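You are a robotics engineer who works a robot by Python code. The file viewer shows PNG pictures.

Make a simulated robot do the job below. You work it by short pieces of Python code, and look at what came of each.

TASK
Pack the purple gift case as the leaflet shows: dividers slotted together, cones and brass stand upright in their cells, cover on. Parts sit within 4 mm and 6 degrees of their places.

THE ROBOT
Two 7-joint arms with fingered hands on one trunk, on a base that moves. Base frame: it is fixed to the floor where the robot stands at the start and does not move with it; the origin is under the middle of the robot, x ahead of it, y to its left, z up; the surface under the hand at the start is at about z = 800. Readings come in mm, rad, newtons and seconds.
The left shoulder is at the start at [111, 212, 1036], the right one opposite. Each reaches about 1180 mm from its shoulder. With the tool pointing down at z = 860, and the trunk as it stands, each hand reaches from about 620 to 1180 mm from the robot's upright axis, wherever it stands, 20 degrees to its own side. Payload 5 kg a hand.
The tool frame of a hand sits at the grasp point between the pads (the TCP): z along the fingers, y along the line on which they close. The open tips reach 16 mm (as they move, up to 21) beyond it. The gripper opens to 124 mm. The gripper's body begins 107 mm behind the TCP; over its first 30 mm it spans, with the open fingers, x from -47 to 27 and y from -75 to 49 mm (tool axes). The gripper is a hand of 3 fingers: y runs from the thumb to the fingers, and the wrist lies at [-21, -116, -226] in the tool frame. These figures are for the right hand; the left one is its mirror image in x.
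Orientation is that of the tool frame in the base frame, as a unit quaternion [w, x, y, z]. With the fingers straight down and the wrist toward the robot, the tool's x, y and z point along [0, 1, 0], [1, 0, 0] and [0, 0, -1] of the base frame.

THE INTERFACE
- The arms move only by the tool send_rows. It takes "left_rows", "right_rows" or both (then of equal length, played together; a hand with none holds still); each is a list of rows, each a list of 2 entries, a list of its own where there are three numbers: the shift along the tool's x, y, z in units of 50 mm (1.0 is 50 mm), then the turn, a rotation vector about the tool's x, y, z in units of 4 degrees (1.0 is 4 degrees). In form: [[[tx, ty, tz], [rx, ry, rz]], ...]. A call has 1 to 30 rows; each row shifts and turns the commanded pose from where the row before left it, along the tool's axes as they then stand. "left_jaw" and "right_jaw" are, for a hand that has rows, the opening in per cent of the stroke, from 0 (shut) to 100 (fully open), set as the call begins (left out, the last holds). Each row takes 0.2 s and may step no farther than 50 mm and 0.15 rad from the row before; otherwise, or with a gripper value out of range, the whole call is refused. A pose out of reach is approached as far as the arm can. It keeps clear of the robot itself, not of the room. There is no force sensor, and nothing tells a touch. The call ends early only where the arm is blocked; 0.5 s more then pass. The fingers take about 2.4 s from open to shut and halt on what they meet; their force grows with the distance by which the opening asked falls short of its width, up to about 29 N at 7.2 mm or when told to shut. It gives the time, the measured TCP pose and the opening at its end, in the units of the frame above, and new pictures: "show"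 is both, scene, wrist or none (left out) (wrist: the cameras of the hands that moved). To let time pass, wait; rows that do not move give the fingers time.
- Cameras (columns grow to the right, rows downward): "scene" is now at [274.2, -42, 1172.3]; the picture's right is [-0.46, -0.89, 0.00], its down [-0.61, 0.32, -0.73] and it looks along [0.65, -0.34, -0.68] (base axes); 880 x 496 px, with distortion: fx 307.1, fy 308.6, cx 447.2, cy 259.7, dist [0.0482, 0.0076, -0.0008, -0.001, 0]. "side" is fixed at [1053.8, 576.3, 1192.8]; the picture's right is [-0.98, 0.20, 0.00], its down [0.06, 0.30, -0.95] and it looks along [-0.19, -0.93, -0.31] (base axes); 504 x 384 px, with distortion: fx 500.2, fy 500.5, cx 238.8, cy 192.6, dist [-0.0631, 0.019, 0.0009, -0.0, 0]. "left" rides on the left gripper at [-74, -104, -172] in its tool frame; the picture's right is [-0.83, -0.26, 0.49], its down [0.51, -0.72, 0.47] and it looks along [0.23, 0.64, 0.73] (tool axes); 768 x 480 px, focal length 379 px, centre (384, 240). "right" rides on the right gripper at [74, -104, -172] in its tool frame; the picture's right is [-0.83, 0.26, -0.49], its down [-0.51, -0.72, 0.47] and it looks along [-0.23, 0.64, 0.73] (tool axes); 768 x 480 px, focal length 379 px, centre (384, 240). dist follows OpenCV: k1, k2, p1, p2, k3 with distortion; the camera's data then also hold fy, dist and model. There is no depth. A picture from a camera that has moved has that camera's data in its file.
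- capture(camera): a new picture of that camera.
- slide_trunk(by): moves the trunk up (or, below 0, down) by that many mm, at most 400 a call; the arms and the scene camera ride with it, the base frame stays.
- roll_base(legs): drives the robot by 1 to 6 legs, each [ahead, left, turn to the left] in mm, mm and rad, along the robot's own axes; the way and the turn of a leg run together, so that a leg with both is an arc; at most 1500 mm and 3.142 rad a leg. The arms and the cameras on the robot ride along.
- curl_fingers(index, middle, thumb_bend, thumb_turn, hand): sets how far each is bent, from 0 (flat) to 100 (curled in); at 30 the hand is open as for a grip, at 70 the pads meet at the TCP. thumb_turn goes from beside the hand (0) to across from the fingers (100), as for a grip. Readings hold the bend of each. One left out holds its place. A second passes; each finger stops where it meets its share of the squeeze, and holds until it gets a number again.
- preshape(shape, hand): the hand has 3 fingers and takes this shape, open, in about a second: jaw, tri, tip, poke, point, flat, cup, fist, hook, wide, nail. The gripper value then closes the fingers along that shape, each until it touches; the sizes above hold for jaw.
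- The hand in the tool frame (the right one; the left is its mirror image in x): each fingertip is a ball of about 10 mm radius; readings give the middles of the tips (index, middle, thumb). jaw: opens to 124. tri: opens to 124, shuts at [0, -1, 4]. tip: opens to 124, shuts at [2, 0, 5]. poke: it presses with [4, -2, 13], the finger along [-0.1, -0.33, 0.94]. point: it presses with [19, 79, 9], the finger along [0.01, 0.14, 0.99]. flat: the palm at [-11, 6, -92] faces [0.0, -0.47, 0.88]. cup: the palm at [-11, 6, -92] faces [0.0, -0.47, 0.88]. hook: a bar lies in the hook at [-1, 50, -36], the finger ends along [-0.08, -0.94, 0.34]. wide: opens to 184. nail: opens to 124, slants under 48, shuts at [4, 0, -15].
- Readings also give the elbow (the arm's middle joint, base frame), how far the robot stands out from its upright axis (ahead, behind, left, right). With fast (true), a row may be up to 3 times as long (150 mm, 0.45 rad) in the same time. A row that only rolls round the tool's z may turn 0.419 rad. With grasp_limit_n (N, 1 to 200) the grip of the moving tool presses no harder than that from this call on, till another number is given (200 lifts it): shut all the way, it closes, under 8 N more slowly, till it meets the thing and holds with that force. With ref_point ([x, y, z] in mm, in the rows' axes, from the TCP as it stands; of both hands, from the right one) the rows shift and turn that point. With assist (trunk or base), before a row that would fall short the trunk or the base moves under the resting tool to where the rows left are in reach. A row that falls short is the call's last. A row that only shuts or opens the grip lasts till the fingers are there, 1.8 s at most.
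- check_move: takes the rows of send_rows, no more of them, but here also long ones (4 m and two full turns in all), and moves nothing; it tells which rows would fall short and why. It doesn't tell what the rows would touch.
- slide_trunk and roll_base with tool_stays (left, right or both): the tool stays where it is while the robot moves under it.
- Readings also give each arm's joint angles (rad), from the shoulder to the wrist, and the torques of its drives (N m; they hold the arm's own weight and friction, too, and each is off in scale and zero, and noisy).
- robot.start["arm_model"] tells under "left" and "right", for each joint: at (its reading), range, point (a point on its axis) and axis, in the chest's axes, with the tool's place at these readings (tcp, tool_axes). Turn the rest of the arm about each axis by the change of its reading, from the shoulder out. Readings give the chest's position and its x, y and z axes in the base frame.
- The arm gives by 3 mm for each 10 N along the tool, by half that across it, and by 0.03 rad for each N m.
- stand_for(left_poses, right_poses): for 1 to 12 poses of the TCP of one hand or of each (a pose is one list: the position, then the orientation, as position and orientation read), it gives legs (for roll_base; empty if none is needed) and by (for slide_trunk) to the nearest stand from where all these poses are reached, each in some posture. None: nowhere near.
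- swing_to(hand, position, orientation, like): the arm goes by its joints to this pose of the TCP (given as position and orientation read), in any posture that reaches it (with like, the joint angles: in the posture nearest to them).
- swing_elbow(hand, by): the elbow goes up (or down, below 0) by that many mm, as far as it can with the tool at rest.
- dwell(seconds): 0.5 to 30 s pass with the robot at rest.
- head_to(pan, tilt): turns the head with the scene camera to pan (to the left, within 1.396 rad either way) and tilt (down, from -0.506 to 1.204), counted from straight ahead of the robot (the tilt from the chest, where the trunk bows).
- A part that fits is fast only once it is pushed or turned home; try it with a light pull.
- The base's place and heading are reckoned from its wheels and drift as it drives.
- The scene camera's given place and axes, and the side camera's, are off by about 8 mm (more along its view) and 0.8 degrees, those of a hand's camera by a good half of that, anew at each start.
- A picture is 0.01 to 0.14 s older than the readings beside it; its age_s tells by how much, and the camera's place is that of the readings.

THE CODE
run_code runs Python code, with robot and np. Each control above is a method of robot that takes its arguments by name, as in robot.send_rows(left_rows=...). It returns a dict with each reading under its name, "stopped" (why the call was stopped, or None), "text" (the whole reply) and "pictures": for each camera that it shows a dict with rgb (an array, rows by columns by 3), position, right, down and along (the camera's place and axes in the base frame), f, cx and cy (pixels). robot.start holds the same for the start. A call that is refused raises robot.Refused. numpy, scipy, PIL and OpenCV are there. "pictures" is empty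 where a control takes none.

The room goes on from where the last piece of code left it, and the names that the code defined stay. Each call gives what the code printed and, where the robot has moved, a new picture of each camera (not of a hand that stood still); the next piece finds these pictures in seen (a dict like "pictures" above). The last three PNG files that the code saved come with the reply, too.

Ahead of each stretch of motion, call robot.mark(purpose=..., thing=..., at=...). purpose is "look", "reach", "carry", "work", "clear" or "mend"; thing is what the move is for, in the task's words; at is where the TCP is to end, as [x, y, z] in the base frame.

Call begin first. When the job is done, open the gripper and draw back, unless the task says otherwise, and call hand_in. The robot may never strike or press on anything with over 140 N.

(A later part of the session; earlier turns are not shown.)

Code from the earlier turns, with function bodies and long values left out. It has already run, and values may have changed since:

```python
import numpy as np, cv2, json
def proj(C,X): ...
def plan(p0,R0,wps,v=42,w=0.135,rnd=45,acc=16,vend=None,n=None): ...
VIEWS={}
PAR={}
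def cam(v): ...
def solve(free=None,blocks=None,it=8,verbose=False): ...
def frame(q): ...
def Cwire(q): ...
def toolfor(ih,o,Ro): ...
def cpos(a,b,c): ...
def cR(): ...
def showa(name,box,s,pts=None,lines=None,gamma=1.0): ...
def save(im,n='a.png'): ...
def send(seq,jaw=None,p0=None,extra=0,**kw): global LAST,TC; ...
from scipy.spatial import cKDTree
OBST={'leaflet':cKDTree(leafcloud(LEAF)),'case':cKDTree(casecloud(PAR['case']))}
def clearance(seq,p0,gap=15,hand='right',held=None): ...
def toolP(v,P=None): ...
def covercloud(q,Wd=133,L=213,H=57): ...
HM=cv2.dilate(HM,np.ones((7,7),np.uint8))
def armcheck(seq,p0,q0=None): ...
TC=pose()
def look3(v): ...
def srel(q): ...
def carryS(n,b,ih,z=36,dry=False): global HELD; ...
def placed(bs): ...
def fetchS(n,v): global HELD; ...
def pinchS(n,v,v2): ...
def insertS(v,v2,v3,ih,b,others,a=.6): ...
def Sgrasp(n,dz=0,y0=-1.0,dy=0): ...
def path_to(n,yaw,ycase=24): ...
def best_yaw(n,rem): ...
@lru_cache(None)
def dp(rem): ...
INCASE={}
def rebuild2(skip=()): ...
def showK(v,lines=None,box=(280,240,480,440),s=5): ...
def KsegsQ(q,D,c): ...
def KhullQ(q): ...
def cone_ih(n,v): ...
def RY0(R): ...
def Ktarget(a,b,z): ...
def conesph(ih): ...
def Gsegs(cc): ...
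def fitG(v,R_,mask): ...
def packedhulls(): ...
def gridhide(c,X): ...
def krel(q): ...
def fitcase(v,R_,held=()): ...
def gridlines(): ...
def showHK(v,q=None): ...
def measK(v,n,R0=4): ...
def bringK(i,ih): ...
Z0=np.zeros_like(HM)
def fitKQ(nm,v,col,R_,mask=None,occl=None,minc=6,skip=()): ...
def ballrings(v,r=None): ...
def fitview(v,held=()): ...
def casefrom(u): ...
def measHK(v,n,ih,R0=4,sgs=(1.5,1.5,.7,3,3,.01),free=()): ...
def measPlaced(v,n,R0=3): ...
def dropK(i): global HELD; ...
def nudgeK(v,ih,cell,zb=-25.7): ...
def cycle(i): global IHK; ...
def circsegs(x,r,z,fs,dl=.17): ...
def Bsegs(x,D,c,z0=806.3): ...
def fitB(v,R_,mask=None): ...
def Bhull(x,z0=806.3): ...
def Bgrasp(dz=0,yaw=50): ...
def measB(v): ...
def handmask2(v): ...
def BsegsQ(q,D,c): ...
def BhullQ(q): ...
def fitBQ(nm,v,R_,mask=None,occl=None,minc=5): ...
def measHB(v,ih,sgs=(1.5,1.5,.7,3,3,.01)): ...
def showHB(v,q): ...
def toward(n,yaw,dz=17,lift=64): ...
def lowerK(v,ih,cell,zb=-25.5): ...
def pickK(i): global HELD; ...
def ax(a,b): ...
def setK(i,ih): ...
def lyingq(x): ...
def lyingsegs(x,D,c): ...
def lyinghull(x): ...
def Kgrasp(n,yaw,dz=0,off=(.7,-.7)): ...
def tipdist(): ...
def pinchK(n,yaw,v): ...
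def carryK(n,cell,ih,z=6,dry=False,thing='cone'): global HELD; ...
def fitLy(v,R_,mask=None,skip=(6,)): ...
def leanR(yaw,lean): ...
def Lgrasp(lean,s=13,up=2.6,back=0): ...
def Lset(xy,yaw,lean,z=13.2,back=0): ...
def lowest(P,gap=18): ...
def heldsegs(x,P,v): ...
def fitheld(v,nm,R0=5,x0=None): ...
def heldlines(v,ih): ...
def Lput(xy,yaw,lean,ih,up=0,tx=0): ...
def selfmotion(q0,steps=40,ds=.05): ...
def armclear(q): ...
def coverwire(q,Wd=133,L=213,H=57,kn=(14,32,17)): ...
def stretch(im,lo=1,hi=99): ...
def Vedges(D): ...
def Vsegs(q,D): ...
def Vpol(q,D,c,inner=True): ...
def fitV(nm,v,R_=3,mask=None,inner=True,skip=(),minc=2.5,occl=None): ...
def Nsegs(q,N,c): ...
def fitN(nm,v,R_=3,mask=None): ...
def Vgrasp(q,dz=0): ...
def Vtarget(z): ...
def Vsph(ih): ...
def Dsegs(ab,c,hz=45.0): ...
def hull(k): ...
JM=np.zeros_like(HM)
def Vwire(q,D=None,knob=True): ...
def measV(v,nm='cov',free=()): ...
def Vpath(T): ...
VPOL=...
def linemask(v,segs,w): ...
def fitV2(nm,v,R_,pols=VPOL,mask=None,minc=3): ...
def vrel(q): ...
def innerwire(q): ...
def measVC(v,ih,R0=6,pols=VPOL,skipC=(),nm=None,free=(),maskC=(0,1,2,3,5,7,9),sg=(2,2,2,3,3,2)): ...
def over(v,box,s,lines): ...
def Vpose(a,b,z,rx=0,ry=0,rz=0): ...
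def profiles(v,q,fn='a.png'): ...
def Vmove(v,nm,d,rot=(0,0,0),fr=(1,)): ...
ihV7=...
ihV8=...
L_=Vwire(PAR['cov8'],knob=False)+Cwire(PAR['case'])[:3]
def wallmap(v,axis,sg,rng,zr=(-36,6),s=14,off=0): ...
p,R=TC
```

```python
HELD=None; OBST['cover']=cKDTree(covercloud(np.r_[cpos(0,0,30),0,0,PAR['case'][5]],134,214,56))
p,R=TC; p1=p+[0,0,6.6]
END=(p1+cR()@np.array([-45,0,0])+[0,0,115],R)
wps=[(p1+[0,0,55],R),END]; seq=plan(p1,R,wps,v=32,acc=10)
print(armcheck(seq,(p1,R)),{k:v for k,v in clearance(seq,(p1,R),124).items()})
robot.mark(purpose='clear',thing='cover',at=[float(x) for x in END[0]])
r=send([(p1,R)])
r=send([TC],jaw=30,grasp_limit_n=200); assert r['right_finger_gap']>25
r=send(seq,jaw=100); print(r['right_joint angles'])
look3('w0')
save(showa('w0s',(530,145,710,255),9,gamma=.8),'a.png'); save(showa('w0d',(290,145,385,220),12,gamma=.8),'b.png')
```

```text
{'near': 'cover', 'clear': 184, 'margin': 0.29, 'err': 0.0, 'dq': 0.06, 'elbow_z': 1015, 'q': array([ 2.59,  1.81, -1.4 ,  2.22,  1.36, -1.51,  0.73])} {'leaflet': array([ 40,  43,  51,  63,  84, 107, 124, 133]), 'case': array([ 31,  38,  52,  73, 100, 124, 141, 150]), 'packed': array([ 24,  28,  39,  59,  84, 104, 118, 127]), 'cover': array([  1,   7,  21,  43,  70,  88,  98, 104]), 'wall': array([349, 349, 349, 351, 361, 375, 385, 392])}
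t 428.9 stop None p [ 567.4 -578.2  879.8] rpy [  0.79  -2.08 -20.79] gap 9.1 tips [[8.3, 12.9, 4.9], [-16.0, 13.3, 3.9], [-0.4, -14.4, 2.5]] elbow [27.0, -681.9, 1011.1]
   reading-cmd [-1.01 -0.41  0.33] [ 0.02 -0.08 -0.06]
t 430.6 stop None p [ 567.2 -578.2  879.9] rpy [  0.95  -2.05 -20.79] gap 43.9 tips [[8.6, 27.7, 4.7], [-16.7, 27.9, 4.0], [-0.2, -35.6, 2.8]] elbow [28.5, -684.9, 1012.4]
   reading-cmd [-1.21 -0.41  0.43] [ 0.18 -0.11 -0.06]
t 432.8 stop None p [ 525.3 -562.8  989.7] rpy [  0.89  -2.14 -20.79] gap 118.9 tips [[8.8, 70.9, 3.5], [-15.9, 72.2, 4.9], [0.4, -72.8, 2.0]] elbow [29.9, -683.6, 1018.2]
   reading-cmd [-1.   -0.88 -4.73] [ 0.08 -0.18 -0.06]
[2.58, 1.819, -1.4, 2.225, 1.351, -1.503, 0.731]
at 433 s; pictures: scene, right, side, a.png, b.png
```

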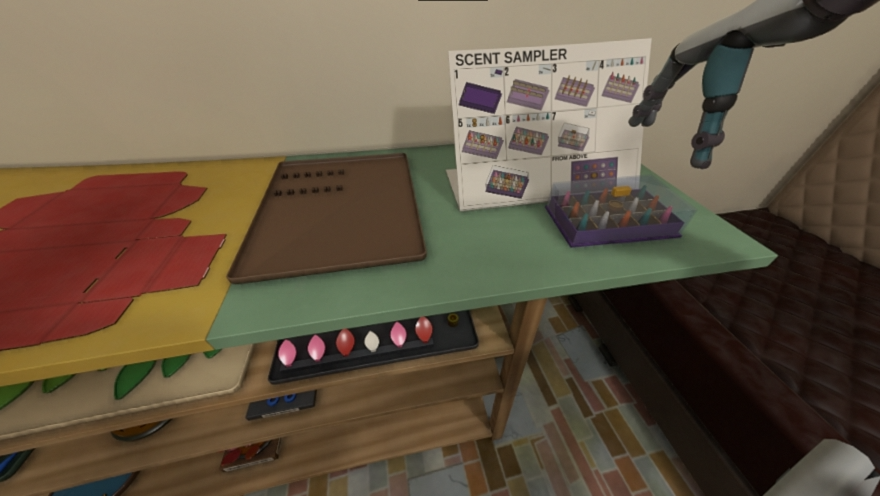

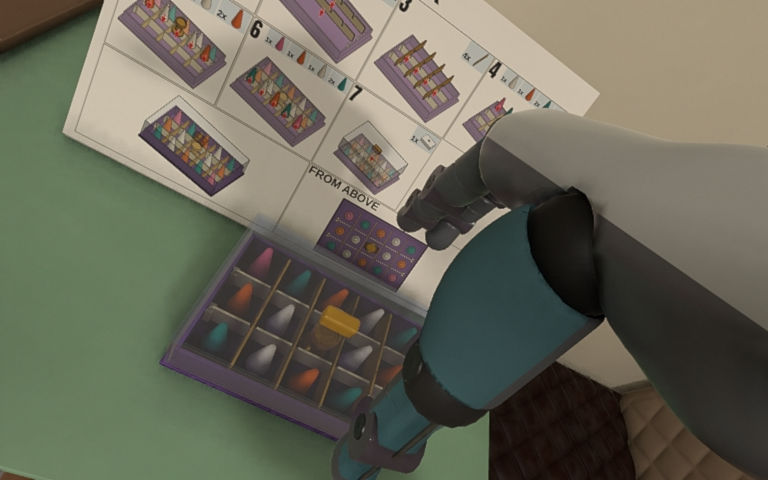

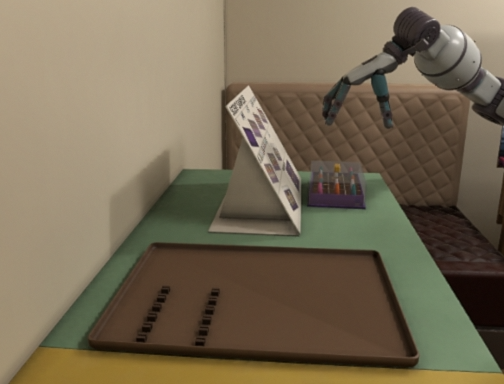

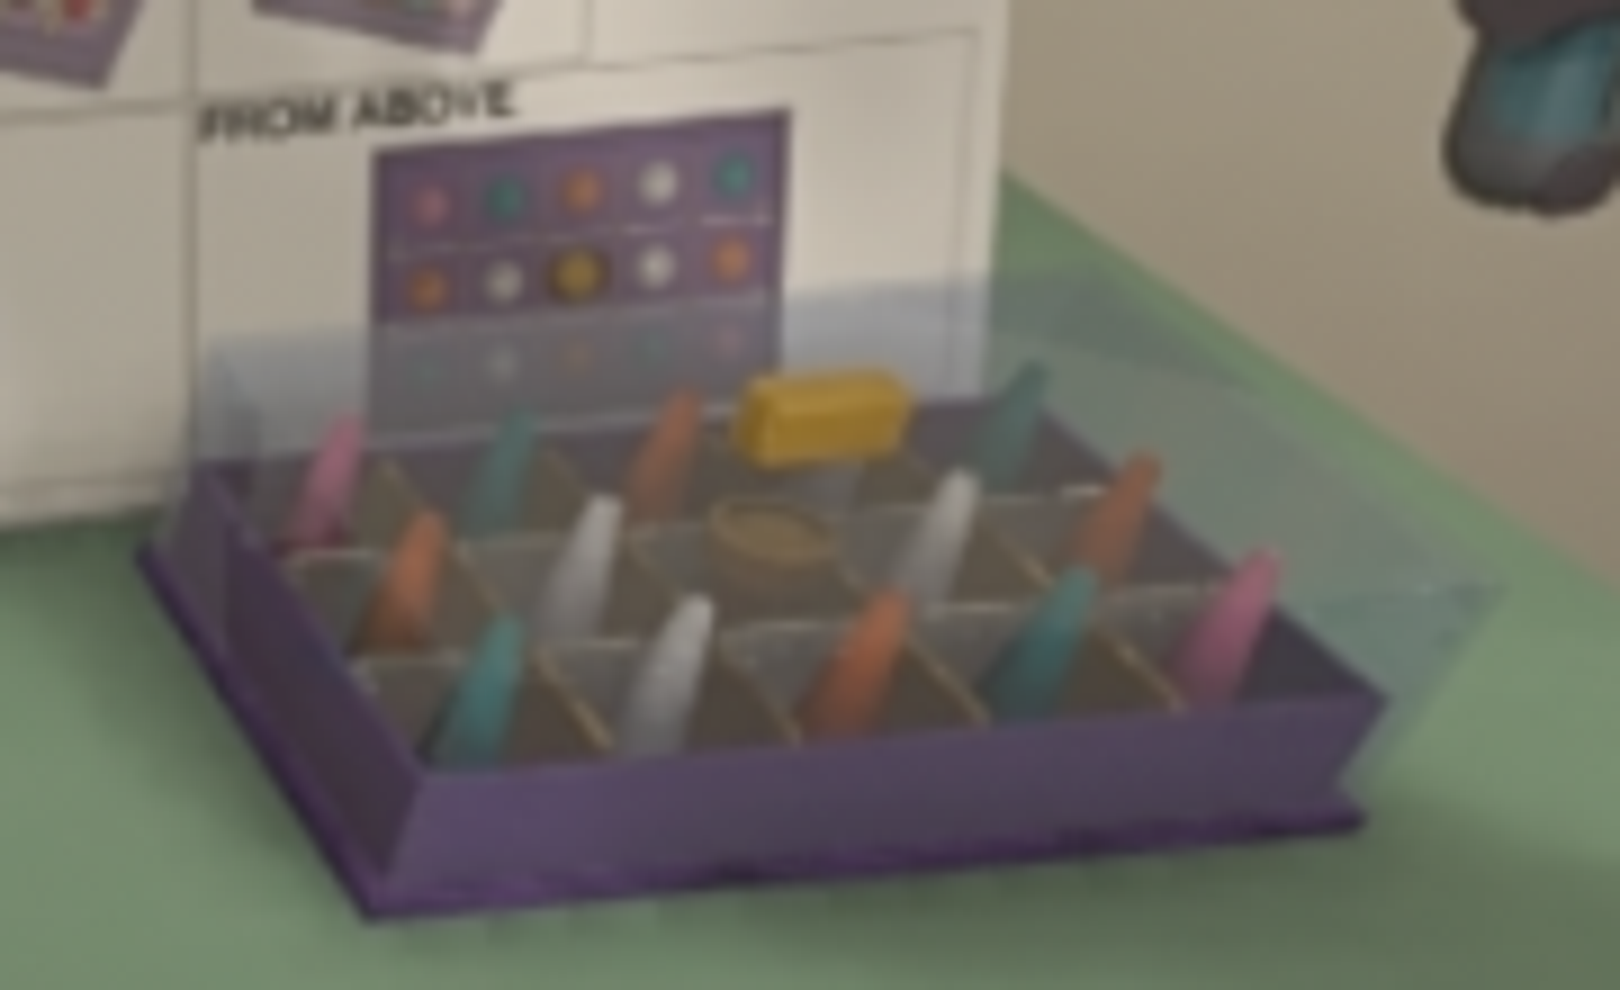

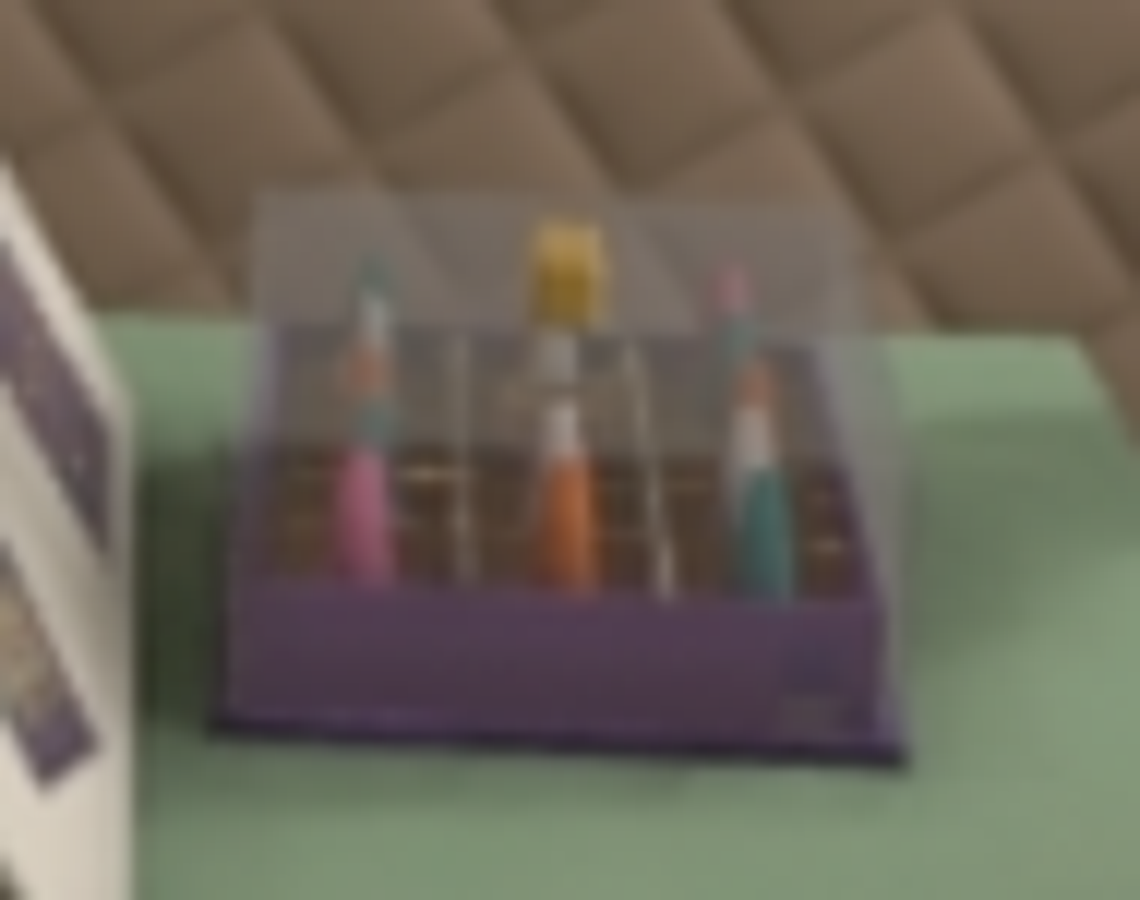

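```python
JMold=JM.copy()
JM=np.zeros_like(HM); cv2.fillPoly(JM,[np.int32([(392,215),(430,165),(478,132),(515,103),(560,103),(768,138),(768,480),(325,480),(328,450),(355,400),(398,365),(420,315),(440,260),(420,245)])],1)
v='w0'; p,R=toolP(v); o,Ro=Vpose(0,0,-26); ihE=(R.T@(o-p),R.T@Ro)
ihE=measVC(v,ihE,R0=7,skipC=(0,1,6,7,8),maskC=(2,3,5,9,10),pols={k:VPOL[k] for k in ('top b+1','top a+1','bot a-1','up -1+1')},sg=(2,2,2,1,1,1),nm='covE')
for R_ in (3,1.5):
    fitN('covE',v,R_,mask=Z0); solve(free=['covE'],blocks=lambda k:k[1]==v)
vrel(PAR['covE'])
save(showa(v,(140,190,450,460),5,lines=Vwire(PAR['covE'])+[hull(k)[1] for k in INCASE],gamma=.7),'a.png')
s0=robot.start['pictures']; print(list(s0))
save(np.vstack([np.hstack([s0['scene']['rgb'],VIEWS['w0s']['p']['rgb'].astype(np.uint8)]),np.pad(np.hstack([s0['side']['rgb'],VIEWS['w0d']['p']['rgb'].astype(np.uint8)]),((0,0),(0,752),(0,0)))]),'b.png')
```

```text
v:w0 [-0.2   1.36 -0.08 -0.14  0.31  0.03] ± [0.47 0.36 0.3  0.11 0.16 0.05]
covE [ 565.71 -580.54  862.89    0.16   -0.9   -20.42] ± [0.51 0.27 0.41 0.22 0.83 0.11]
case w0 2:0.11(89) 3:-0.05(8) 5:0.23(71) 10:-0.22(87)
covE w0 top a+1:-0.09(48) top b+1:-0.08(46) bot a-1:0.03(88)
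grid 143 0.24
cover in tool [ -5.72  40.33 129.74] [ 0.96 -0.48 -0.27]
lower edge centre [  0.14  -0.69 -25.58] rot [ 0.11 -0.84  0.23]
  corners (gap a, gap b, z): {(1, 1): (0.7, 0.6, -24.4), (1, -1): (1.5, 1.4, -24.8), (-1, 1): (1.3, 0.1, -26.3), (-1, -1): (0.4, 1.9, -26.7)}
lower edge centre [  0.17  -0.27 -26.09] rot [0.28 0.12 0.39]
  corners (gap a, gap b, z): {(1, 1): (0.5, 1.2, -25.7), (1, -1): (1.9, 0.8, -26.7), (-1, 1): (1.5, 0.3, -25.4), (-1, -1): (0.1, 1.7, -26.5)}
['scene', 'right', 'left', 'side']
at 433 s; pictures: a.png, b.png
```

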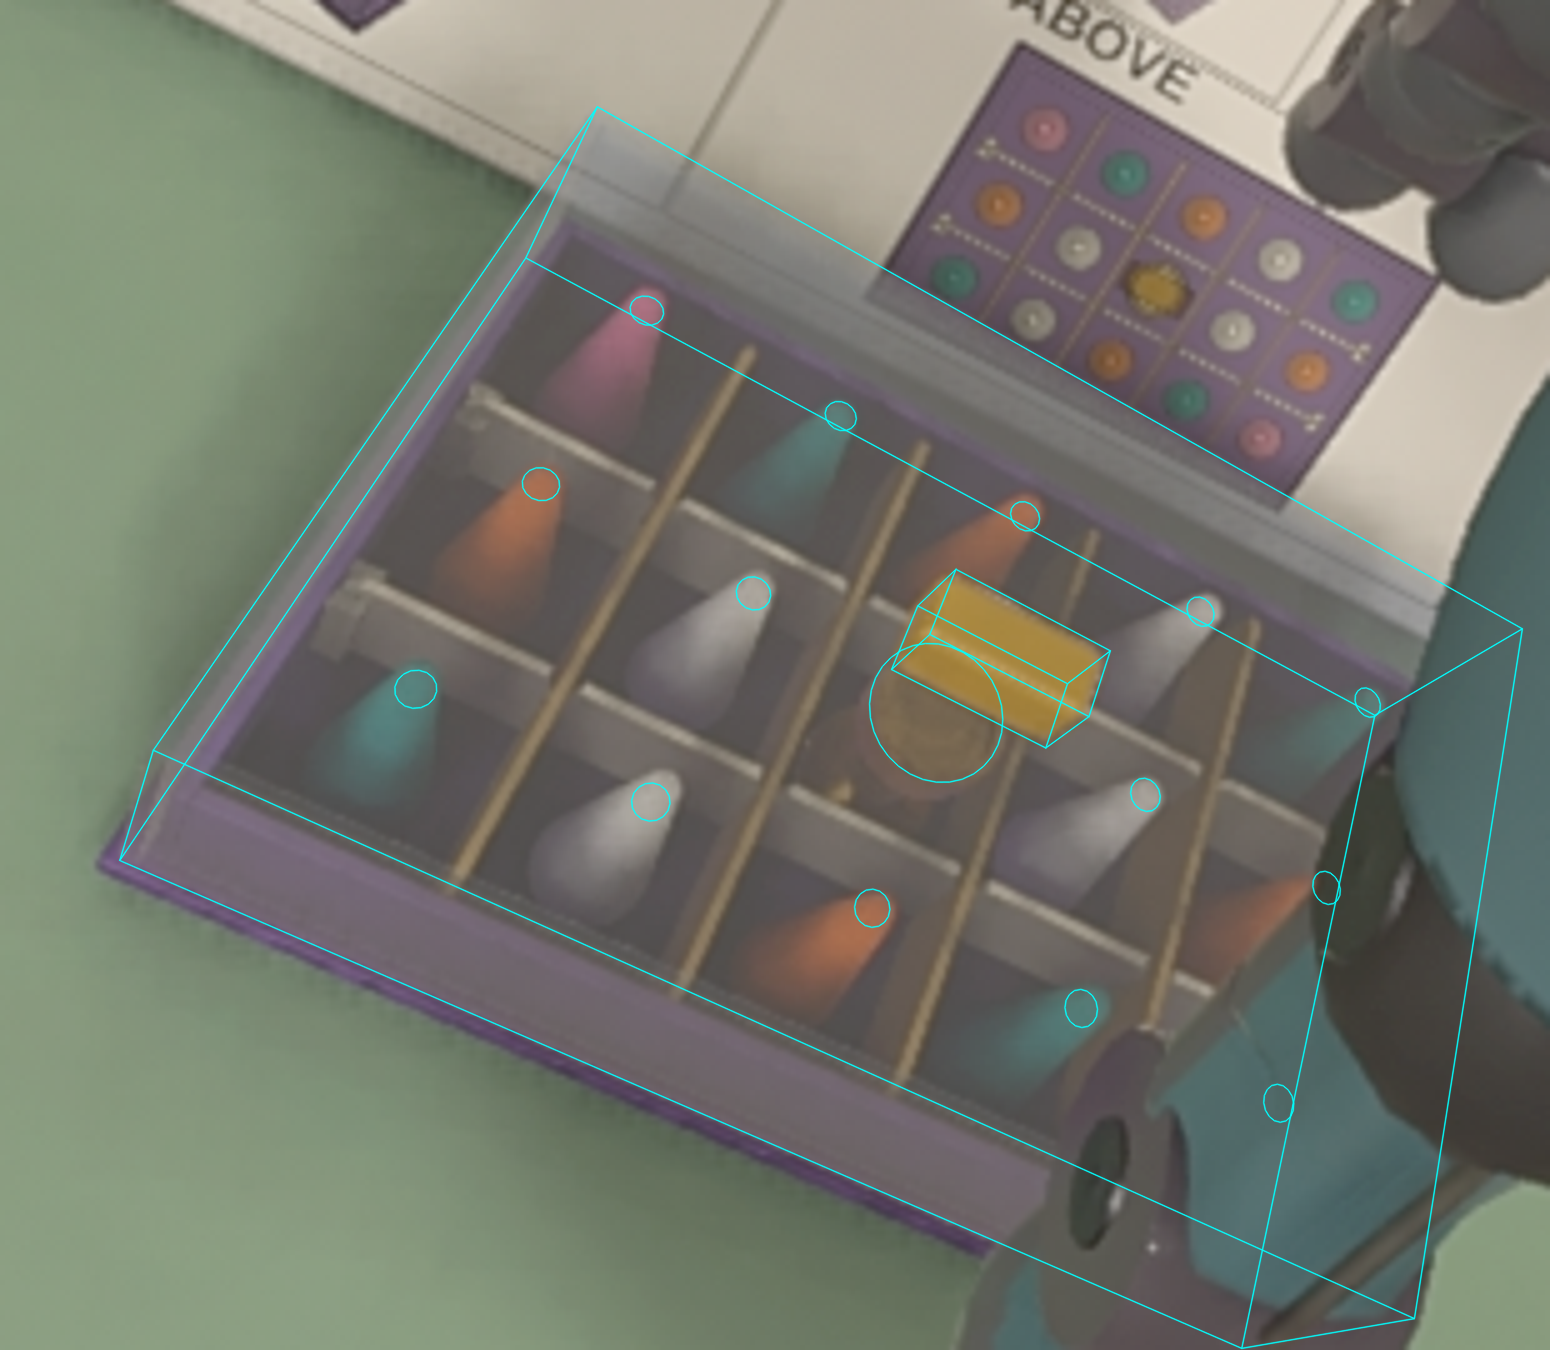

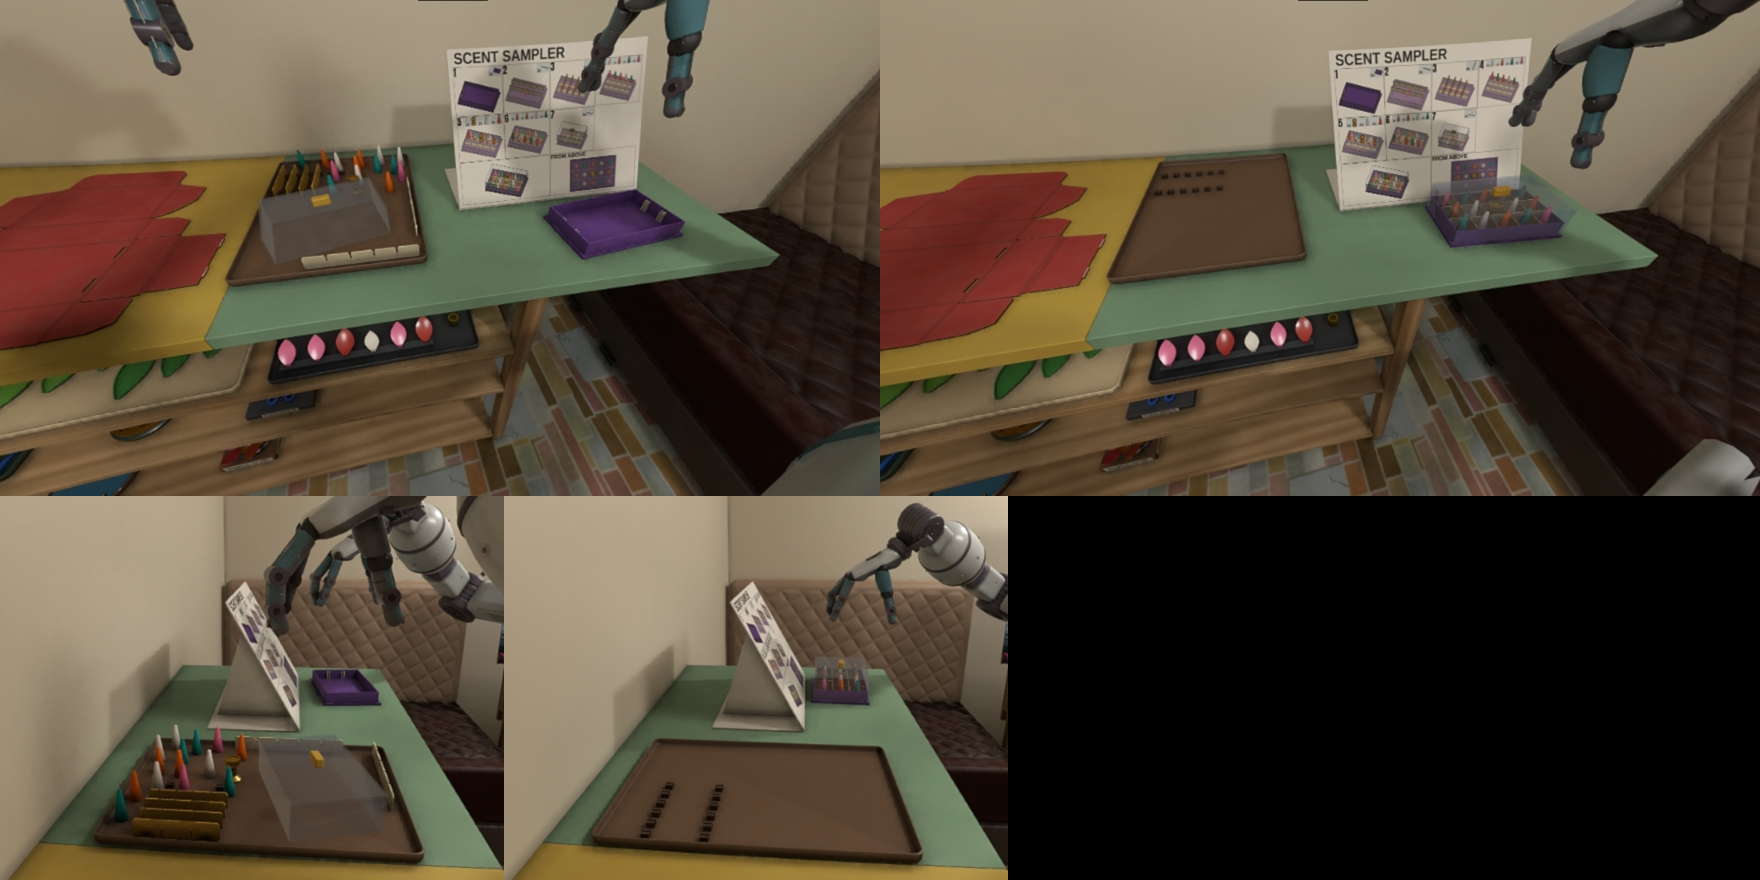

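Request:
hand_in()

```text
Handed in.
```

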